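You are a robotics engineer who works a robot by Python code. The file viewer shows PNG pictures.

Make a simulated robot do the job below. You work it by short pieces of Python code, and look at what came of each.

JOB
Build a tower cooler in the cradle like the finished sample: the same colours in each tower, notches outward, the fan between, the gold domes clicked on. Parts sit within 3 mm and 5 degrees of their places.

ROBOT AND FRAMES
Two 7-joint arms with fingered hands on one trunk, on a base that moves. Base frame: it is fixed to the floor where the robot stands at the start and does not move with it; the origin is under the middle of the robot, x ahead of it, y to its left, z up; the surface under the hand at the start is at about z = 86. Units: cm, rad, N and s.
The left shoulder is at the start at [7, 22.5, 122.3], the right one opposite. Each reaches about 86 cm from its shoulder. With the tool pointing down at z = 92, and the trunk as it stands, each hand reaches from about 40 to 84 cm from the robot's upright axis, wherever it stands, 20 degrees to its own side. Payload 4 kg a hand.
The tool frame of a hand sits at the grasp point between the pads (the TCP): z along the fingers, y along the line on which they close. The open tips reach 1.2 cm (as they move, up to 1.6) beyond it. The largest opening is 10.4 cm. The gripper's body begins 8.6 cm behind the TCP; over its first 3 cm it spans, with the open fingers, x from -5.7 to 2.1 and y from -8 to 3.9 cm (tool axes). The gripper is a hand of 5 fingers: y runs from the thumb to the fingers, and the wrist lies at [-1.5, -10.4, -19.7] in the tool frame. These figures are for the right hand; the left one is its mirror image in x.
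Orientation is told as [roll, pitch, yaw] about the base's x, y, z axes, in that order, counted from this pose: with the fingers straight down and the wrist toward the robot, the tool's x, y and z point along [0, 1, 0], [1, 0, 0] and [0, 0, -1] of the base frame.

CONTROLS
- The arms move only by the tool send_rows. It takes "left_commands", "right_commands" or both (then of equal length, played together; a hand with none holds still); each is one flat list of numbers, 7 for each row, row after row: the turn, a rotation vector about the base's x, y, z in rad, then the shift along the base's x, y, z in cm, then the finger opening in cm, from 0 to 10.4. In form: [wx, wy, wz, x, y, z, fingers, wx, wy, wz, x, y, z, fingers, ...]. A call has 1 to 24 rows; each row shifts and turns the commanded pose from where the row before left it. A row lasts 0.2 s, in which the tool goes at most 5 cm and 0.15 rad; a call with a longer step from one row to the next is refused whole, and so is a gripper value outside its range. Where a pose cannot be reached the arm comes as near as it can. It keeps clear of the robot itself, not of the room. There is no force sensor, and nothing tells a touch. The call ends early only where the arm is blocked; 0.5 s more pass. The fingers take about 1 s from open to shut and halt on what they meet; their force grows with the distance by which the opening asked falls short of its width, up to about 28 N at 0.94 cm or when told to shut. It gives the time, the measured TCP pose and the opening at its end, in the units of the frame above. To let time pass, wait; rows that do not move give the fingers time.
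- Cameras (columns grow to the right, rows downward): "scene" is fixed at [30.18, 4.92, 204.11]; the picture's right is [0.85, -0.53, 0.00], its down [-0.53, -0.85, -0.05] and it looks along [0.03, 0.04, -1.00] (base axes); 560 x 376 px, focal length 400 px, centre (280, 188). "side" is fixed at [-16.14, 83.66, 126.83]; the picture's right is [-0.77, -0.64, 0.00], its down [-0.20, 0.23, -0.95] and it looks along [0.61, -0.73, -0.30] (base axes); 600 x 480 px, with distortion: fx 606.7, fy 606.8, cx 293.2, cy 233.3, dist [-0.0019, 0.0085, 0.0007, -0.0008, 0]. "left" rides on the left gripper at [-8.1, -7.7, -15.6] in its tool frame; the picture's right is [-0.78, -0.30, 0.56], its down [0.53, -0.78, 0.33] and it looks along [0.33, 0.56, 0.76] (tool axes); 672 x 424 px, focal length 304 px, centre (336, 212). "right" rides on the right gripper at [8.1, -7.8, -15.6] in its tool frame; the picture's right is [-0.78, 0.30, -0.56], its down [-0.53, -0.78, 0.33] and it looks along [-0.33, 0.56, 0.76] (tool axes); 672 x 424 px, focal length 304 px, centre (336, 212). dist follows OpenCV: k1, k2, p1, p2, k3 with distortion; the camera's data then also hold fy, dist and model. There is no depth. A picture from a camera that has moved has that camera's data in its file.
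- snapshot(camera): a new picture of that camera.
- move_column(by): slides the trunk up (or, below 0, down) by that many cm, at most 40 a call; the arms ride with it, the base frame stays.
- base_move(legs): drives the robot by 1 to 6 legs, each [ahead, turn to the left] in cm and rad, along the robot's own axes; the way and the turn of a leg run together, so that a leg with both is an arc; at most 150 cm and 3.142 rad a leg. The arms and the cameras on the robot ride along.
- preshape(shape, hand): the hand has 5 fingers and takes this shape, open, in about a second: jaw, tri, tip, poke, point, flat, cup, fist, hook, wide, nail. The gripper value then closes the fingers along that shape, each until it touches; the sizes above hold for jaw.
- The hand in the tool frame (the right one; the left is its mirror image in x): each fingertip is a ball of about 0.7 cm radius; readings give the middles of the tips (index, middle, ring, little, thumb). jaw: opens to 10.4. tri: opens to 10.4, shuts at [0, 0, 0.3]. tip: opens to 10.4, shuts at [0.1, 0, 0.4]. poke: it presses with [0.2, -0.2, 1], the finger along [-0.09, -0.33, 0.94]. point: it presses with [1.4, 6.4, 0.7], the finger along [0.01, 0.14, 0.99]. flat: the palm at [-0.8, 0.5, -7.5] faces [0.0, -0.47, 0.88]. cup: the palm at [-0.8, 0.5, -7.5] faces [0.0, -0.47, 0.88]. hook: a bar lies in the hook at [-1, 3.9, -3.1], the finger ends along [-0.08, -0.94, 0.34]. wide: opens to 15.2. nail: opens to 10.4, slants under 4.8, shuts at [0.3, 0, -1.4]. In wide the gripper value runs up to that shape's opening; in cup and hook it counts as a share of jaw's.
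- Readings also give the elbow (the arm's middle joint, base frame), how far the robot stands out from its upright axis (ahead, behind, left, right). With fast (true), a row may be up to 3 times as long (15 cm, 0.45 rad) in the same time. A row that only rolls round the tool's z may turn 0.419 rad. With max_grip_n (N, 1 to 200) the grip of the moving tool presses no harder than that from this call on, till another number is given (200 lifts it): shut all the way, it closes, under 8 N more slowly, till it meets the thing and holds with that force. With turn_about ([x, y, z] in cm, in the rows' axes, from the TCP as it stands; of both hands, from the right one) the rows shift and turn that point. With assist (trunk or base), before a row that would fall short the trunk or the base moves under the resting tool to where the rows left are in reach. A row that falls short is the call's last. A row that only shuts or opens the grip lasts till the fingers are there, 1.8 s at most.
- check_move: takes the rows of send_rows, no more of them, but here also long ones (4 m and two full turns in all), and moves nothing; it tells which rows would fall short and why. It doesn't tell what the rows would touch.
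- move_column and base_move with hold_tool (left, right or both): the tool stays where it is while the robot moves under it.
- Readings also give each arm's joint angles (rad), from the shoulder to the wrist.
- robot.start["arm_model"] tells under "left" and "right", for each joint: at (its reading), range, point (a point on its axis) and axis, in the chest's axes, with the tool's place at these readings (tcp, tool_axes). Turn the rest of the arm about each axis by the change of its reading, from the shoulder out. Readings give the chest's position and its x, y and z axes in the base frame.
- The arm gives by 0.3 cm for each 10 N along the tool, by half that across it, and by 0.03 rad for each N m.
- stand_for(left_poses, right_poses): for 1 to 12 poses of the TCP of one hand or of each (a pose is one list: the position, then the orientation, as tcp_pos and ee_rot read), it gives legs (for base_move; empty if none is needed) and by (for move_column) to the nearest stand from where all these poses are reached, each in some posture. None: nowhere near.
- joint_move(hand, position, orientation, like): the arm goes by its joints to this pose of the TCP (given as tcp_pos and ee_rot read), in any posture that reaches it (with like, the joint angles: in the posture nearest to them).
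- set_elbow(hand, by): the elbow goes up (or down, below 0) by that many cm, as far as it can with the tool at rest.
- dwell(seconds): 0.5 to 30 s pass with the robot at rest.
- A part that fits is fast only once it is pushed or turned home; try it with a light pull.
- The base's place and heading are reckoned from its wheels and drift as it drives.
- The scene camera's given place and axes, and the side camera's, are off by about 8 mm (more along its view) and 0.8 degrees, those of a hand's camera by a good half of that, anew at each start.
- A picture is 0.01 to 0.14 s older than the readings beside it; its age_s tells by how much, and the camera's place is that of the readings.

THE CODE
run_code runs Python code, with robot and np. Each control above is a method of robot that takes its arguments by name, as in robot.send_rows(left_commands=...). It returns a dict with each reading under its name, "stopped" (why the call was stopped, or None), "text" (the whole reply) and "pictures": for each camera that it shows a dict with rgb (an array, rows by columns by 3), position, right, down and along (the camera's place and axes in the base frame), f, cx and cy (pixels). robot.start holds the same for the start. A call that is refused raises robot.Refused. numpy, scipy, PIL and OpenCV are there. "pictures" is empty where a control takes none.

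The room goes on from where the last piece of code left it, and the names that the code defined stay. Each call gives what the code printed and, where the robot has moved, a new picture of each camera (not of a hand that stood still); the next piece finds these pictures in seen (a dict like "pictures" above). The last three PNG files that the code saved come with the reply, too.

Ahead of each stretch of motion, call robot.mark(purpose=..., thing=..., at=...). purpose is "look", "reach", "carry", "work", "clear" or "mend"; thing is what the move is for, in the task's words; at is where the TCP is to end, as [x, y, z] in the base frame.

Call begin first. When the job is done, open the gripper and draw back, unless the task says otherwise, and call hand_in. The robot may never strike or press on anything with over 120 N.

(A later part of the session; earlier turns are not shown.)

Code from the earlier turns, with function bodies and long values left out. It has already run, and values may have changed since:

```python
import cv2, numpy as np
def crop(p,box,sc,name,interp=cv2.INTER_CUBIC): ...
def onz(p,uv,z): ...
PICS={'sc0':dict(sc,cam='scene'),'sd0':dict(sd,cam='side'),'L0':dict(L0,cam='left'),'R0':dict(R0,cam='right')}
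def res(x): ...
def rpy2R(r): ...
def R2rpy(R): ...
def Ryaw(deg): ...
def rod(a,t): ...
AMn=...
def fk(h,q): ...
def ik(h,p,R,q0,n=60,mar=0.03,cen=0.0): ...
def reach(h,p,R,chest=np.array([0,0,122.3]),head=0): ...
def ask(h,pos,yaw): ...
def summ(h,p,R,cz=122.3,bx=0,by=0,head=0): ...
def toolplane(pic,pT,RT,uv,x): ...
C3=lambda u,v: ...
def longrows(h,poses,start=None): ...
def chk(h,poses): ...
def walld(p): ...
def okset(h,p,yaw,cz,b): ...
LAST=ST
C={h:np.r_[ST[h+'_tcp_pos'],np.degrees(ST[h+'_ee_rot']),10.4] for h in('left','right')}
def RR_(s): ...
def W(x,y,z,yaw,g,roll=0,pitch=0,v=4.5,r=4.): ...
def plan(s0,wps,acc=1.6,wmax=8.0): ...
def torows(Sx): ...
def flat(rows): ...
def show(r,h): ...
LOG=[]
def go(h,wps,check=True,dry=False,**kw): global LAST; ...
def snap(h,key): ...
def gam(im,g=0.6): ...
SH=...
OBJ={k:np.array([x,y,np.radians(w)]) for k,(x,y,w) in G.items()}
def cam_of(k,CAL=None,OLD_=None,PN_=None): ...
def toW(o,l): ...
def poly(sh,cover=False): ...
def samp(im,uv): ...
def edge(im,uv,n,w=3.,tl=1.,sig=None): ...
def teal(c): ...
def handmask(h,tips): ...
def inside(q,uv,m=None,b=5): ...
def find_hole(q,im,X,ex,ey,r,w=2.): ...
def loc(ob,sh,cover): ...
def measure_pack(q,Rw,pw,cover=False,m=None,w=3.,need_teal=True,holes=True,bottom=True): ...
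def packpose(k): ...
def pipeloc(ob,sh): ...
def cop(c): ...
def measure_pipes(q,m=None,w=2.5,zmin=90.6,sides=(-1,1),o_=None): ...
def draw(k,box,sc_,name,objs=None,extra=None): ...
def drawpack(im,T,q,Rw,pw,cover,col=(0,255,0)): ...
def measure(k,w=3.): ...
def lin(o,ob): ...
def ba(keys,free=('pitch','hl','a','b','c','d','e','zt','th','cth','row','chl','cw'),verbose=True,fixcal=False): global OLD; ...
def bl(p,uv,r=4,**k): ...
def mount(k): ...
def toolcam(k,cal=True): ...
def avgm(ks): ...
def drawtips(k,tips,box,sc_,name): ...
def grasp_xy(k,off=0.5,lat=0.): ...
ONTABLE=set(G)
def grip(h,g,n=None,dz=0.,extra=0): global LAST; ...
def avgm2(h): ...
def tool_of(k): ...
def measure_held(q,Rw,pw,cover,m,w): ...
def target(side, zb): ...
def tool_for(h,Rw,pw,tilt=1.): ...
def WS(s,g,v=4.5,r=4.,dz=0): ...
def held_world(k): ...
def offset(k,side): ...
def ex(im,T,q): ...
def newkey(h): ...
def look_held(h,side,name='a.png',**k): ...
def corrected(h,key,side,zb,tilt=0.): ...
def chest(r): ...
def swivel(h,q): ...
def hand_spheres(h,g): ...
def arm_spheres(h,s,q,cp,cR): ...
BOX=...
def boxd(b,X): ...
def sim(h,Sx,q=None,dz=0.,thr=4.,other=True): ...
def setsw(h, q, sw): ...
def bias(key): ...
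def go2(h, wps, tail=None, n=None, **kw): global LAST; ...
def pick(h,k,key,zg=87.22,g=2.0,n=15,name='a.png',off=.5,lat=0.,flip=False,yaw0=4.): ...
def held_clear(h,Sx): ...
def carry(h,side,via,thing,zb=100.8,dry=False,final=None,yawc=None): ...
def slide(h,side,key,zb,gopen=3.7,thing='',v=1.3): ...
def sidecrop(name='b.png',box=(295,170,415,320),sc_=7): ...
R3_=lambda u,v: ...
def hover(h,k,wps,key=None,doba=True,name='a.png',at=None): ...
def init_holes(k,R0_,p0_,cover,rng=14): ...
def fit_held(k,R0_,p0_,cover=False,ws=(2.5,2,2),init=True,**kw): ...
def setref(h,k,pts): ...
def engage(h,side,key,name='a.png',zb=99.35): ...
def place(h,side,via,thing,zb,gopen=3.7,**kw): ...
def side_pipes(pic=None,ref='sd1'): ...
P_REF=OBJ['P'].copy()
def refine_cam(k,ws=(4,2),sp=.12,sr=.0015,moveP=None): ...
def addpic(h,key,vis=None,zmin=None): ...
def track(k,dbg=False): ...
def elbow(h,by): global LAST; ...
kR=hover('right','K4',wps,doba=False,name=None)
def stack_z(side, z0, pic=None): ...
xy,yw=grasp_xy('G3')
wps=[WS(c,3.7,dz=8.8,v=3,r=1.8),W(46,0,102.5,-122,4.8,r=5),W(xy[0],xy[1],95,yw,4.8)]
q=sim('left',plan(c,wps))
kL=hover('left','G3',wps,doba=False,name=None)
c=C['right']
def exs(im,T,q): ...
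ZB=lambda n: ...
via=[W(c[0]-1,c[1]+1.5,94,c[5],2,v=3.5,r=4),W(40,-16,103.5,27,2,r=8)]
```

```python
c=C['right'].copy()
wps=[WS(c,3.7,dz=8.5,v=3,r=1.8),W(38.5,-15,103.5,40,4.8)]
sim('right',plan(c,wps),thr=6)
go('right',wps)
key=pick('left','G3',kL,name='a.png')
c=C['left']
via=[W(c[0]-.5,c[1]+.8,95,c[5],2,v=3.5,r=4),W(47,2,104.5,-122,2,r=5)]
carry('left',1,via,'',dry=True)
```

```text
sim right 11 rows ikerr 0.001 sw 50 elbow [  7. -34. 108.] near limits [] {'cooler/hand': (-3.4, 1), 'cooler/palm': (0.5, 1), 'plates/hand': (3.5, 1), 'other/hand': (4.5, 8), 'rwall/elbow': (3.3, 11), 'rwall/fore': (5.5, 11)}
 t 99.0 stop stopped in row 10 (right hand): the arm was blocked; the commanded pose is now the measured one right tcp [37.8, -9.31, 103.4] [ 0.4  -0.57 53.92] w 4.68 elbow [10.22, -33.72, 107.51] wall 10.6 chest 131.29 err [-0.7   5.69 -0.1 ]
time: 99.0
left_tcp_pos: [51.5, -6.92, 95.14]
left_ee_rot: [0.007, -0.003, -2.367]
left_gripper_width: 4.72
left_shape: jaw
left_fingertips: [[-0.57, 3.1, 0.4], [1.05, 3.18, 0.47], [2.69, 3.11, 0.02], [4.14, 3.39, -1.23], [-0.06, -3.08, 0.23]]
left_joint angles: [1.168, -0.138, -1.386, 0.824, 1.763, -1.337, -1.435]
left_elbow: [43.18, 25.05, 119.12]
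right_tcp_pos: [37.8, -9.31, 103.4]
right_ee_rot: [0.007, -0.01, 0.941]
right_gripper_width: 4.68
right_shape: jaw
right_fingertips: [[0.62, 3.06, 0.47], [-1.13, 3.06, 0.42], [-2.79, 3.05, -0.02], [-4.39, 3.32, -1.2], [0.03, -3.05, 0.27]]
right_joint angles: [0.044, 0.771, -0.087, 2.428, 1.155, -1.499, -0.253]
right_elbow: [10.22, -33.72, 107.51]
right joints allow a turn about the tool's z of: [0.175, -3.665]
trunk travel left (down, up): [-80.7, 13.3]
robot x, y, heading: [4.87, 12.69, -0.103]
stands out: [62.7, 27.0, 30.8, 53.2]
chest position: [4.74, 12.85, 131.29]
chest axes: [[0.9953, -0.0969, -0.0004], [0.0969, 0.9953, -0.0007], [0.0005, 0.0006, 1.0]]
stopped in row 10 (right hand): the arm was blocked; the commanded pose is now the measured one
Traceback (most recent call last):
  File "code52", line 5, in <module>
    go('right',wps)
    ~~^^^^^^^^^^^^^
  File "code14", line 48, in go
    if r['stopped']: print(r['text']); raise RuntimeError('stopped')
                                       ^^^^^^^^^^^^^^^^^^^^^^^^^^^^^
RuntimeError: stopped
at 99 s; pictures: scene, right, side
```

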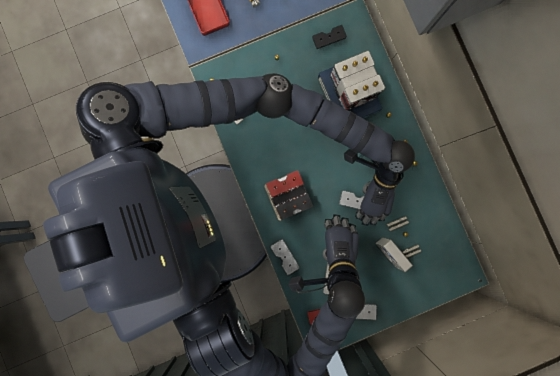

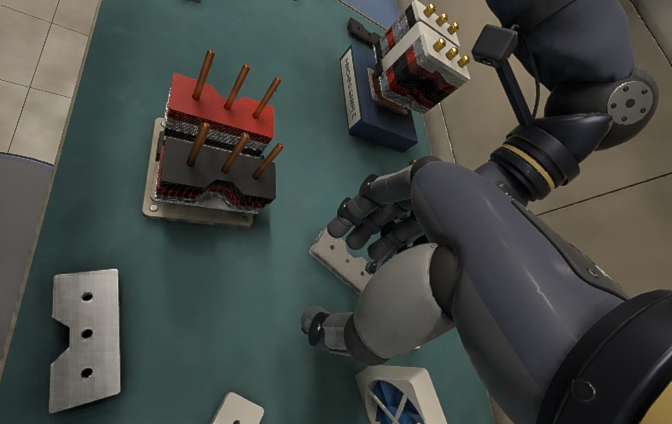

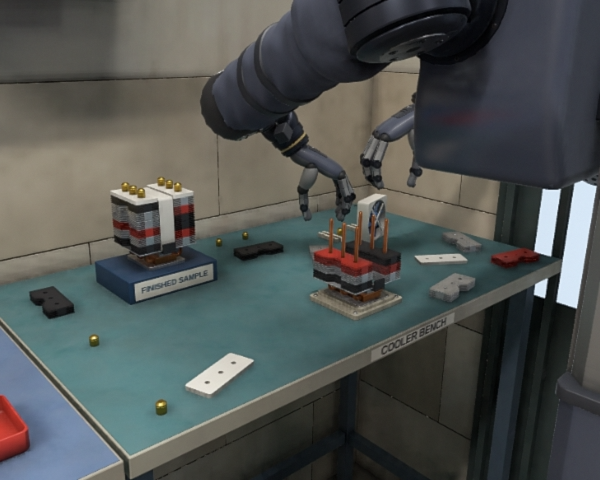

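```python
def resync(h):
    C[h]=np.r_[LAST[h+'_tcp_pos'],np.degrees(LAST[h+'_ee_rot']),C[h][6]]
resync('right');C['right'][6]=4.8
q=cam_of('L5');T3=lambda u,v:(200+u/3,v/3)
for uv in[(840,497),(885,460),(970,398),(1063,333),(1160,263),(1262,187),(1375,108),(1010,375),(1110,300),(1210,228),(1320,148)]:
    X=onz(q,T3(*uv),0);print(uv,X,'%.2f'%walld(X))
crop(gam(PICS['L5']['rgb']),(400,0,672,200),5,'a.png')
crop(gam(PICS['sc0']['rgb']),(230,290,420,376),7,'b.png')
# joint 4 and the elbow along the blocked path
cp,cR=chest(LAST);qq=np.array(LOG[-2][2]['right_joint angles'])
for s in plan(c,wps):
    qq,e=ik('right',cR.T@(s[:3]-cp),cR.T@RR_(s),qq,mar=0);P=fk('right',qq)[2]@cR.T+cp;print(s[[0,1,2,5]].round(1),qq.round(2),P[3].round(1),walld(P[3]).round(1),walld(P[5]).round(1))
```

```text
(840, 497) [  1.467 -41.232   0.   ] 1.87
(885, 460) [ -5.542 -40.629   0.   ] 1.41
(970, 398) [-17.405 -38.747   0.   ] 1.48
(1063, 333) [-29.313 -36.538   0.   ] 1.86
(1160, 263) [-41.189 -34.583   0.   ] 2.00
(1262, 187) [-53.154 -32.866   0.   ] 1.89
(1375, 108) [-65.006 -30.644   0.   ] 2.30
(1010, 375) [-22.094 -37.295   0.   ] 2.20
(1110, 300) [-35.064 -35.489   0.   ] 2.03
(1210, 228) [-46.907 -33.524   0.   ] 2.19
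(1320, 148) [-59.176 -31.572   0.   ] 2.26
[35.2  2.4 94.3 83.2] [ 0.15  0.58 -0.59  2.25  1.   -1.44 -0.62] [ 13.7 -27.8 103.6] 17.0 39.7
[35.2  2.4 95.1 83.2] [ 0.16  0.58 -0.59  2.27  1.01 -1.46 -0.6 ] [ 14.1 -27.8 103.7] 17.0 39.7
[35.2  2.4 97.3 83.2] [ 0.21  0.57 -0.57  2.31  1.05 -1.52 -0.55] [ 15.2 -27.8 103.9] 17.2 39.7
[ 35.2   2.4 100.1  83.2] [ 0.26  0.56 -0.55  2.35  1.09 -1.58 -0.48] [ 16.9 -27.6 104.2] 17.6 39.7
[ 35.3   1.5 102.7  81. ] [ 0.31  0.57 -0.5   2.39  1.14 -1.64 -0.41] [ 18.1 -28.  104.8] 17.4 38.8
[ 35.9  -1.2 102.9  74.3] [ 0.25  0.63 -0.4   2.42  1.15 -1.6  -0.37] [ 16.  -29.8 105.5] 15.3 36.1
[ 36.4  -4.2 103.   66.8] [ 0.17  0.7  -0.29  2.43  1.15 -1.56 -0.33] [ 13.6 -31.6 106.4] 13.3 33.3
[ 37.   -7.2 103.2  59.3] [ 0.08  0.76 -0.17  2.44  1.15 -1.52 -0.29] [ 11.3 -32.9 107.4] 11.6 30.6
[ 37.6 -10.2 103.3  51.9] [-0.    0.8  -0.05  2.44  1.15 -1.48 -0.24] [  9.2 -33.9 108.2] 10.3 28.2
[ 38.1 -12.8 103.4  45.4] [-0.07  0.82  0.05  2.43  1.14 -1.46 -0.21] [  7.5 -34.3 108.8] 9.6 26.2
[ 38.4 -14.4 103.5  41.5] [-0.11  0.82  0.11  2.42  1.14 -1.45 -0.19] [  6.7 -34.5 109. ] 9.4 25.0
[ 38.5 -15.  103.5  40. ] [-0.12  0.82  0.14  2.41  1.13 -1.44 -0.18] [  6.4 -34.5 109.1] 9.3 24.6
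at 99 s; pictures: a.png, b.png
```

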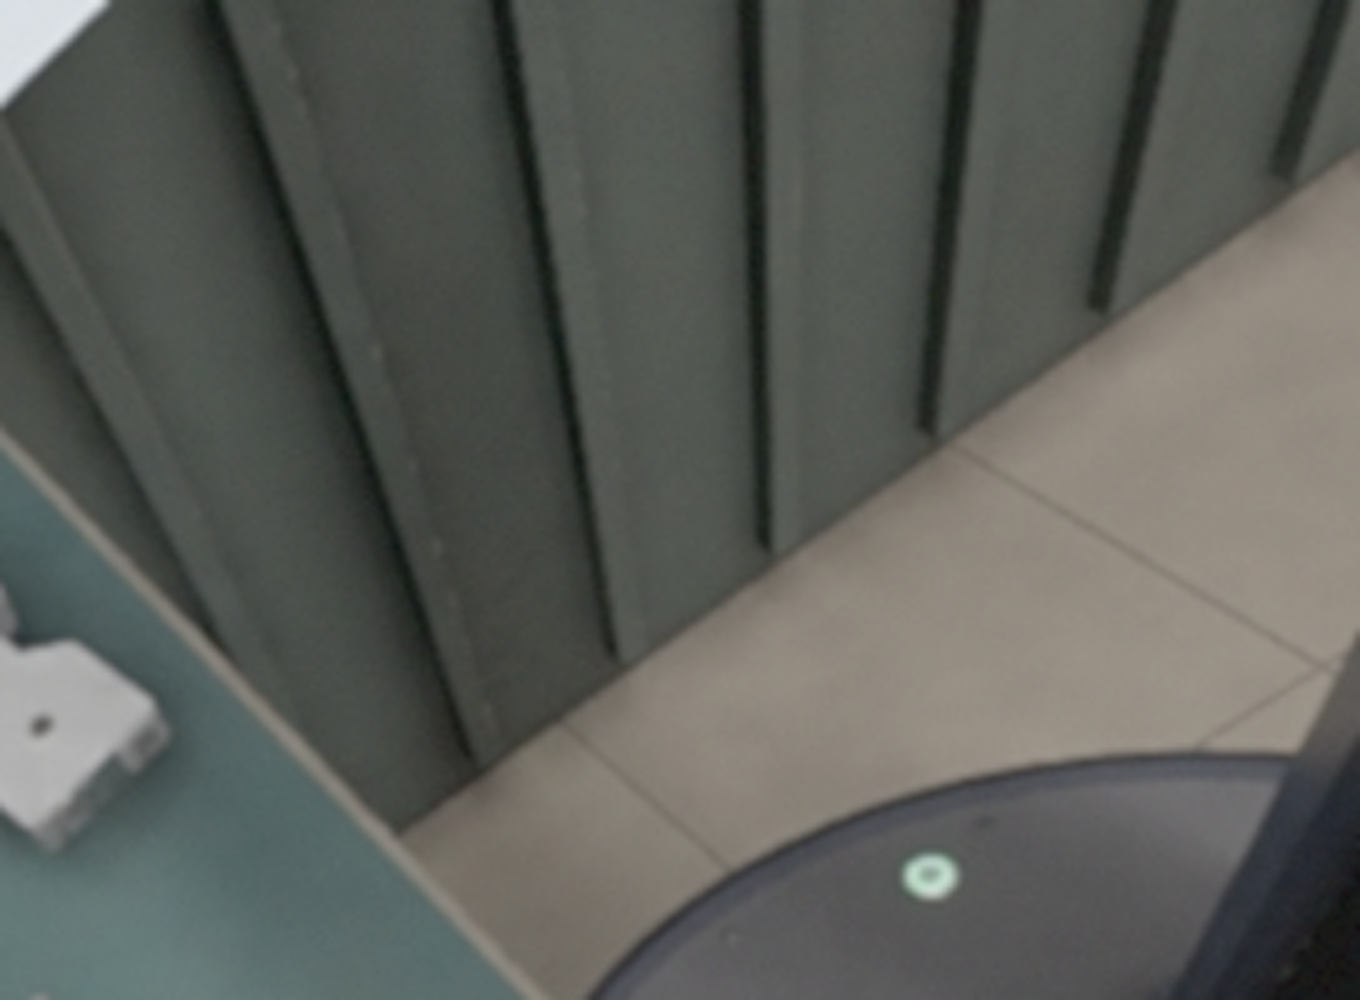

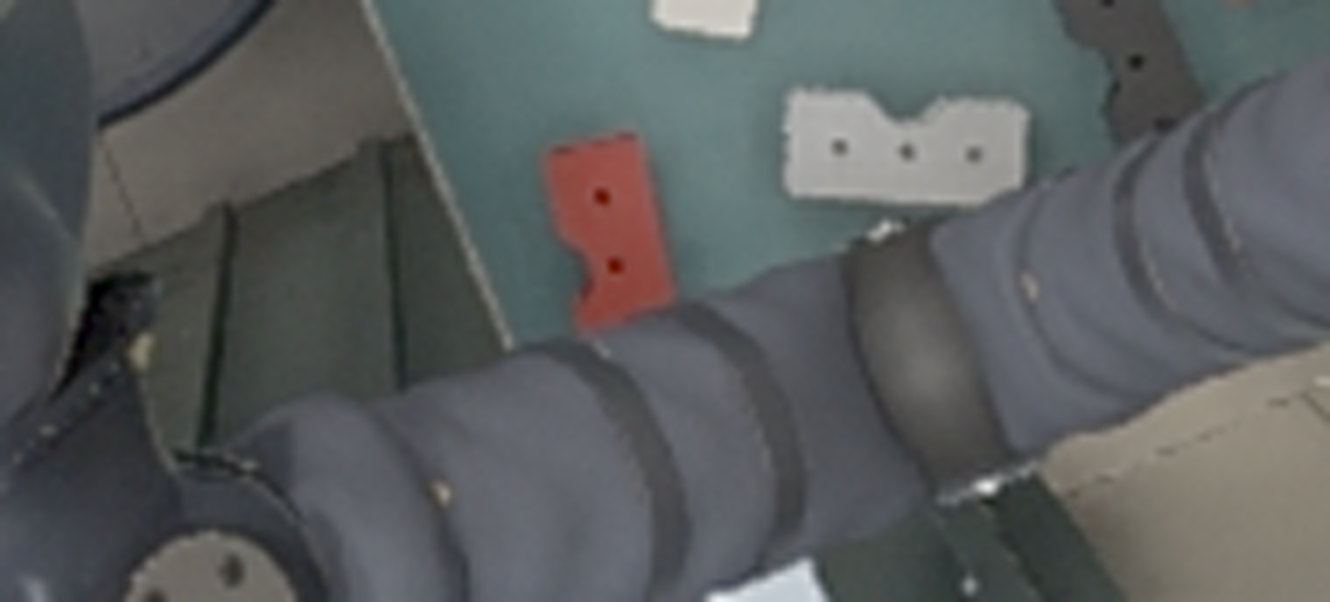

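```python
BOX['ribs']=((-22.3,-46.2,120),(50,10,120),-8.7)
print(walld([-22.3,-46.2])+10)
def arm_spheres(h,s,q,cp,cR):
    n,A=hand_spheres(h,s[6]);X=s[:3]+A[:,:3]@RR_(s).T;r=list(A[:,3]);n=list(n);X=list(X);P=fk(h,q)[2]@cR.T+cp
    for t in np.linspace(.12,1,8): X.append(P[5]+(P[3]-P[5])*t);r.append(3.8+2.6*t if t<.99 else 7.4);n.append('fore' if t<.99 else 'elbow')
    for t in(.25,.5,.75): X.append(P[3]+(P[1]-P[3])*t);r.append(6.8);n.append('upper')
    return n,np.array(X),np.array(r)
robot.mark(purpose='mend',thing='right elbow away from the wall',at=[float(v) for v in C['right'][:3]])
elbow('right',-4.5)
k=newkey('right');addpic('right',k);refine_cam(k);draw(k,(0,0,472,424),3,'a.png',objs=list(ONTABLE)+['P'])
k=newkey('left');addpic('left',k);refine_cam(k);kL=k
```

```text
3.3715499999999983
 t 100.1 stop None right tcp [37.74, -9.28, 103.34] [ 0.34 -0.46 53.92] w 4.68 elbow [10.92, -28.07, 103.32] wall 16.3 chest 131.18 err [-0.06  0.03 -0.06]
  swivel 33
  cam {'K1': 12, 'G3': 22, 'W2': 7, 'G4': 37, 'P': 33} res 0.37 marks None PN [-0.   0.   0.1] [-0.04  0.11  0.07] tool-cmd [-0.13  0.01 -0.17] [-0.11 -0.07  0.04] P-ref [ 0.02 -0.03  0.17]
  cam {'G3': 29, 'W2': 30, 'G5': 22, 'G4': 31, 'R3': 13, 'P': 7} res 0.50 marks None PN [0.06 0.08 0.07] [-0.03 -0.04  0.  ] tool-cmd [-0.01 -0.04  0.15] [-0.18  0.04  0.  ] P-ref [ 0.03 -0.03  0.35]
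at 100 s; pictures: scene, side, a.png
```

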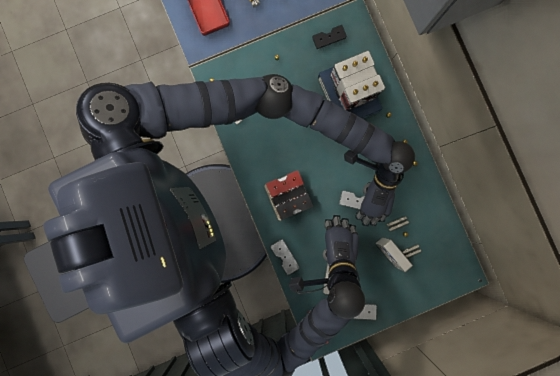

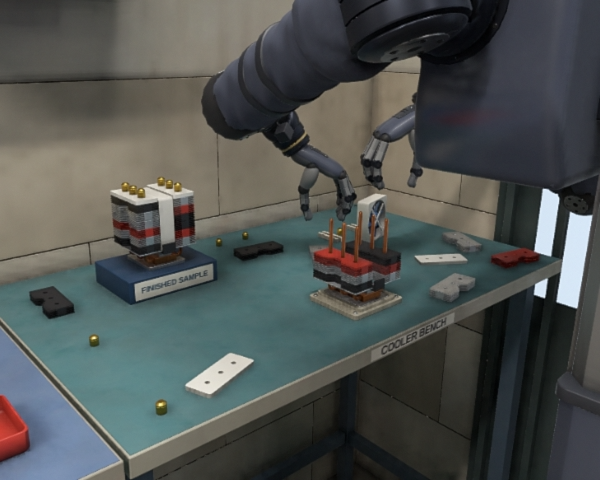

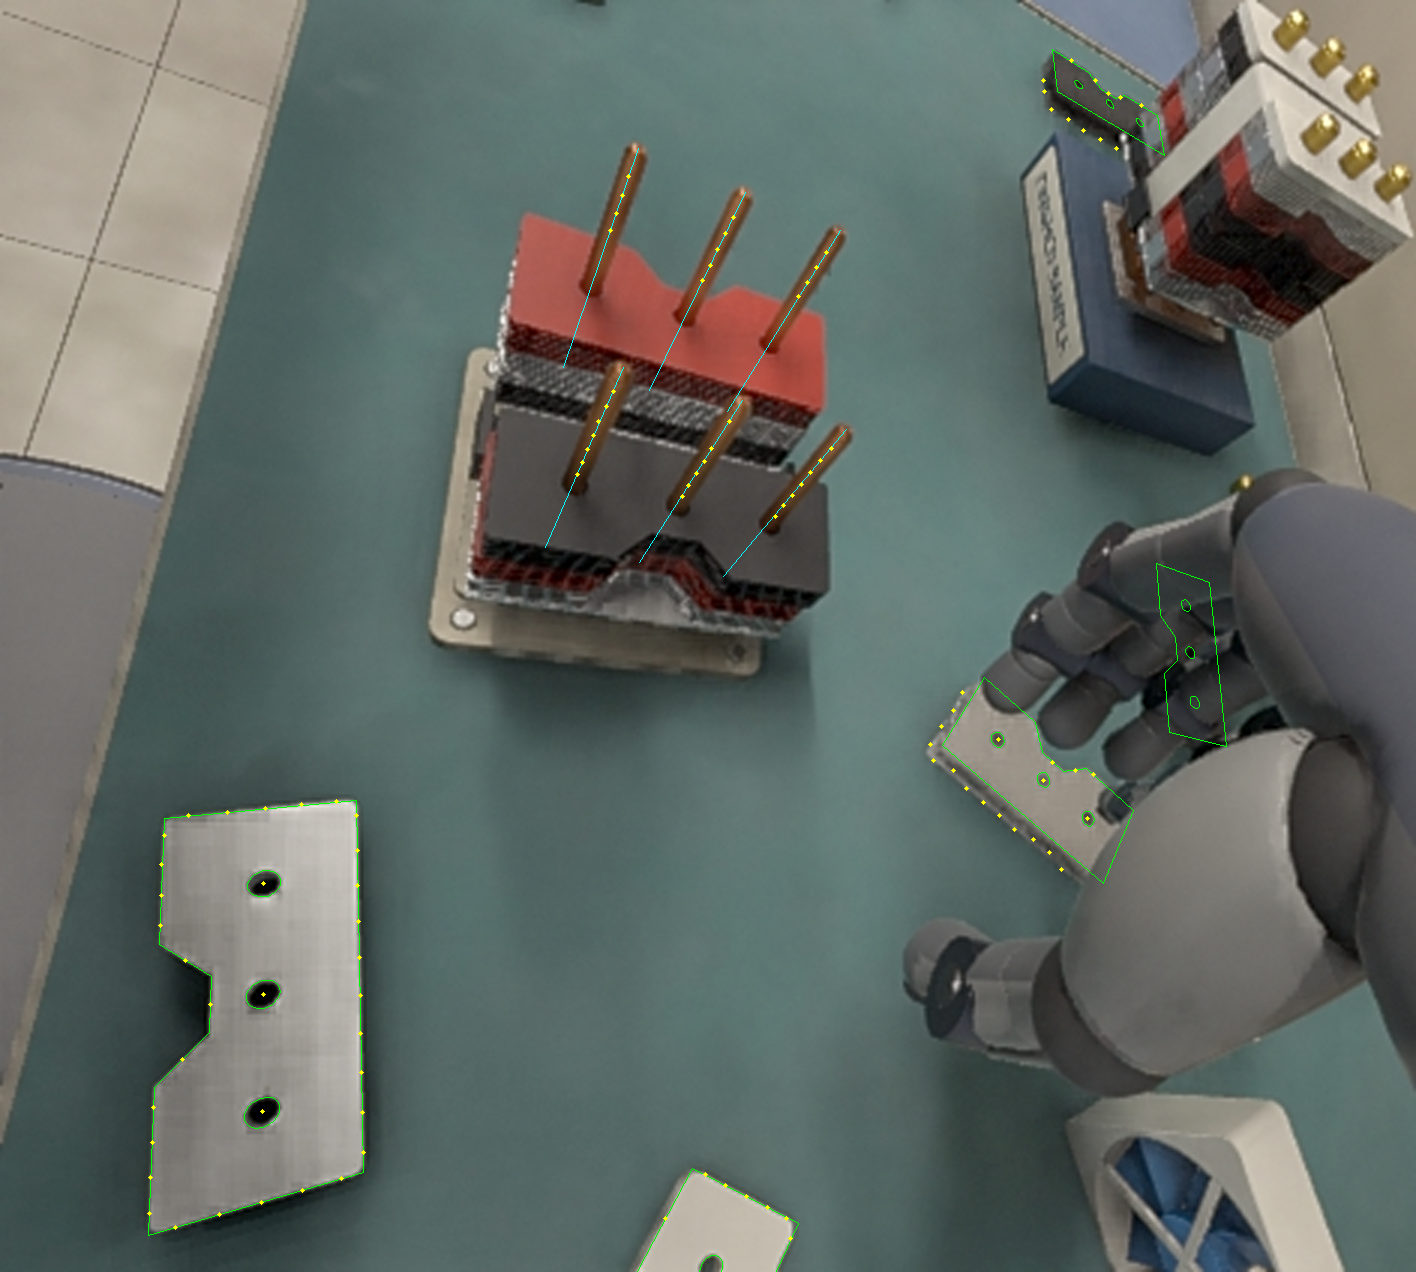

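```python
def sim(h,Sx,q=None,dz=0.,thr=4.,other=True,quiet=False):
    global BEST
    cp,cR=chest(LAST);cp=cp+[0,0,dz];q=np.array(LAST[h+'_joint angles'] if q is None else q);best={};o='left' if h=='right' else 'right'
    no,Xo,ro=arm_spheres(o,C[o]+[0,0,dz,0,0,0,0],LAST[o+'_joint angles'],cp,cR);emax=0;lim=np.full(7,9.)
    for i,(a,b) in enumerate(zip(Sx,Sx[1:])):
        for t in(.5,1):
            s=a+(b-a)*t;q,e=ik(h,cR.T@(s[:3]-cp),cR.T@RR_(s),q,mar=0.);emax=max(emax,e);lim=np.minimum(lim,np.minimum(q-AMn[h]['rg'][:,0],AMn[h]['rg'][:,1]-q))
            n,X,r=arm_spheres(h,s,q,cp,cR);Dd={k:boxd(b_,X)-r for k,b_ in BOX.items()}
            Dd['torso']=boxd((cp+cR@[-2,0,-5],(12.5,15,13),-5.6),X)-r+100*np.array([m in('upper',) for m in n])
            if other: Dd['other']=(np.linalg.norm(X[:,None]-Xo[None],axis=2)-ro).min(1)-r
            for k,d in Dd.items():
                for j in np.where(d<thr)[0]:
                    g='hand' if n[j] in('tip','fing','thumb') else n[j]
                    if d[j]<best.get((k,g),(99,))[0]: best[k,g]=(round(float(d[j]),1),i+1)
    BEST=best
    if not quiet: print('  sim',h,len(Sx)-1,'rows ikerr %.3f'%emax,'sw %.0f'%swivel(h,q),'elbow',(fk(h,q)[2][3]@cR.T+cp).round(0),'near limits',{j+1:round(float(lim[j]),2) for j in range(7) if lim[j]<.1},{k[0]+'/'+k[1]:v for k,v in best.items()})
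    return q
GUARD=[True]
def guard(h,Sx):
    sim(h,Sx,quiet=True)
    bad={k:v for k,v in BEST.items() if (v[0]<2.0 if k[0] in('ribs','rwall','other','cab') else v[0]<.2) and not(k[1] in('hand','palm') and k[0] in('table','cooler','plates'))}
    if bad and GUARD[0]: print(bad);raise RuntimeError('clearance')
_go,_go2=go,go2
def go(h,wps,**kw):
    guard(h,plan(C[h],wps,**{k:kw[k] for k in('acc','wmax') if k in kw}));return _go(h,wps,**kw)
def go2(h,wps,**kw):
    guard(h,plan(C[h],wps,**{k:kw[k] for k in('acc','wmax') if k in kw}));return _go2(h,wps,**kw)
key=pick('left','G3',kL,name='a.png')
c=C['left']
via=[W(c[0]+.2,c[1]+1.2,94,c[5],2,v=3.5,r=4),W(48,7,104.5,-120,2,r=5)]
carry('left',1,via,'',dry=True)
```

```text
t 102.3 stop None left tcp [51.39, -7.0, 87.45] [   0.4    -0.06 -135.62] w 2.8 elbow [40.6, 22.04, 116.58] wall 70.3 chest 131.18 err [-0.06  0.    0.38]
  tips [[-0.65, 2.1, 0.37], [1.08, 1.97, 0.3], [2.78, 1.9, 0.0], [4.21, 1.79, -1.22], [-0.07, -1.87, 0.26]]
  cam {'W2': 36, 'G5': 20, 'R3': 12} res 0.38 marks None PN [ 0.07 -0.    0.03] [-0.09 -0.09  0.02] tool-cmd [-0.15 -0.04  0.34] [-0.27 -0.05 -0.04] P-ref [ 0.03 -0.03  0.43]
  held: n 52 holes 2 res 0.38 pos [ 0.023 -0.519  1.505] rot change [-0.06 -0.35  0.49] up [ 0.01   0.002 -1.   ] u [0.08  0.997 0.002] hole dr [np.float64(-0.23), np.float64(-0.78)]
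  sim left 13 rows ikerr 0.000 sw 79 elbow [ 42.  49. 121.] near limits {} {'table/hand': (0.4, 1), 'cooler/hand': (0.9, 13)}
  load clearance {'cooler': (0.6, 13)}
at 102 s; pictures: scene, left, side, a.png
```

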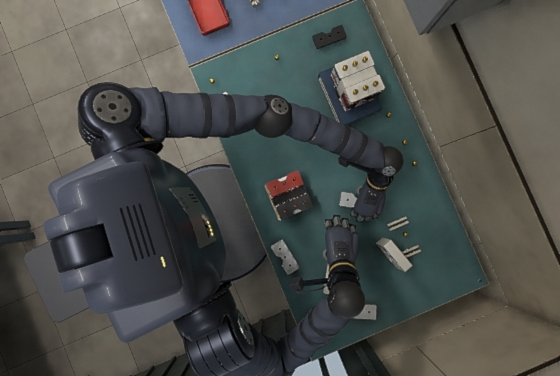

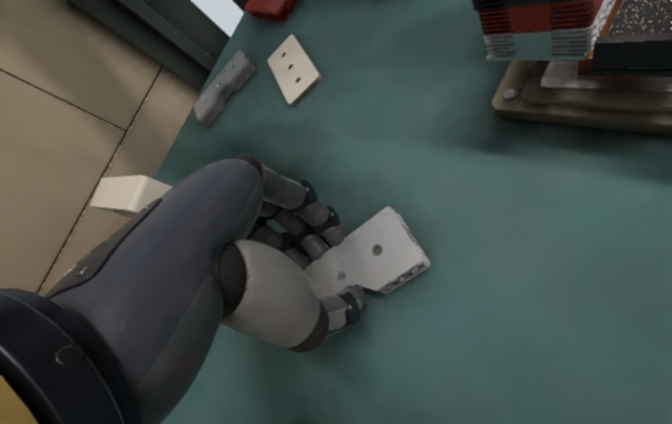

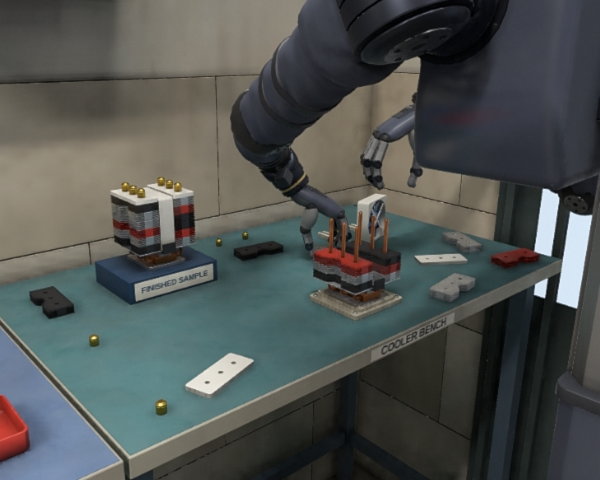

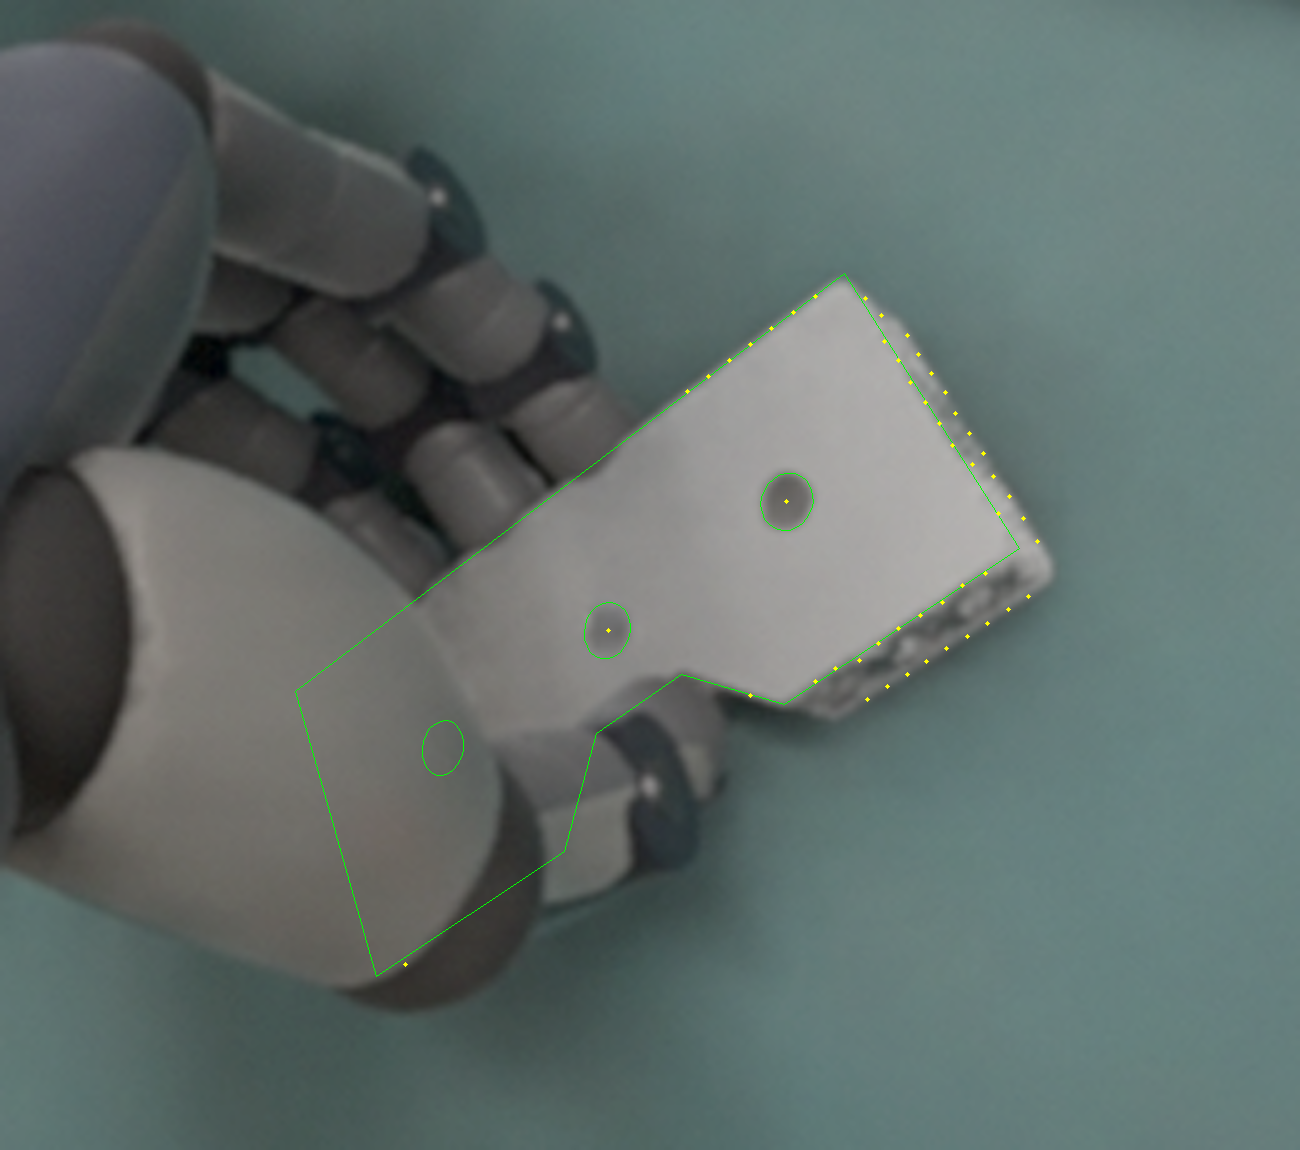

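```python
_rc=refine_cam
def refine_cam(k,**kw):
    OBJ['P']=P_REF.copy();return _rc(k,**kw)
key,ok=place('left',1,via,'grey fin pack, left tower layer 4',ZB(4),gopen=3.5)
```

```text
sim left 13 rows ikerr 0.000 sw 79 elbow [ 42.  49. 121.] near limits {} {'table/hand': (0.4, 1), 'cooler/hand': (0.9, 13)}
  load clearance {'cooler': (0.6, 13)}
 t 105.4 stop None left tcp [36.15, 8.11, 102.41] [   0.34   -0.06 -103.53] w 2.67 elbow [41.72, 48.96, 120.91] wall 97.1 chest 131.18 err [-0.05  0.02  0.19]
  cam {'K3': 18, 'W2': 22, 'G5': 18, 'P': 9, 'G4': 31, 'R3': 16} res 0.38 marks [-0.   0.1  1.6  0.9 -0.   0.   0.1  0.2 -0.1 -0.1 -0.2 -0.1] PN [0.01 0.07 0.02] [-0.06 -0.01 -0.03] tool-cmd [-0.09  0.01  0.22] [-0.14 -0.22  0.06] P-ref [ 0.04 -0.03  0.22]
  held: n 51 holes 2 res 0.43 pos [ 0.019 -0.545  1.496] rot change [-0.06 -1.02  0.7 ] up [ 0.028  0.001 -1.   ] u [0.053 0.999 0.002] hole dr [np.float64(-0.34), np.float64(-0.42)]
  need shift [-0.108  0.107] turn [-0.27 -1.32  1.27] bottom z 100.95
 t 106.8 stop None left tcp [36.18, 8.13, 100.76] [   0.4    -0.11 -102.5 ] w 2.67 elbow [41.17, 49.21, 120.41] wall 97.3 chest 131.14 err [ 0.08 -0.07  0.13]
  cam {'K3': 14, 'W2': 19, 'G5': 18, 'P': 8, 'G4': 31, 'R3': 16} res 0.34 marks [-0.   0.1  0.1 -0.1 -0.3  0.4  0.1 -0.  -0.2 -0.1] PN [-0.01 -0.04  0.09] [0.08 0.03 0.08] tool-cmd [-0.04  0.09  0.23] [-0.11 -0.2  -0.24] P-ref [ 0.06 -0.02  0.16]
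  held: n 51 holes 2 res 0.45 pos [ 0.009 -0.528  1.501] rot change [-0.11 -0.25  0.2 ] up [ 0.032 -0.001 -0.999] u [0.05  0.999 0.001] hole dr [np.float64(-0.36), np.float64(-0.44)]
  need shift [-0.017 -0.055] turn [-0.24 -1.61  0.43] bottom z 99.36
  engaged True
 t 108.3 stop None left tcp [36.25, 8.3, 96.0] [   0.34   -0.11 -102.5 ] w 2.66 elbow [40.14, 49.22, 118.13] wall 97.1 chest 131.14 err [0.15 0.1  0.31]
 t 109.5 stop None left tcp [36.3, 8.25, 95.98] [   0.4    -0.11 -102.5 ] w 3.31 elbow [40.42, 48.95, 118.09] wall 96.9 chest 131.14 err [0.2  0.05 0.29]
  tips [[-0.67, 2.37, 0.39], [1.01, 2.41, 0.45], [2.75, 2.51, 0.16], [4.31, 2.62, -1.18], [-0.06, -2.49, 0.3]]
at 110 s; pictures: scene, left, side, c.png, a.png, b.png
```

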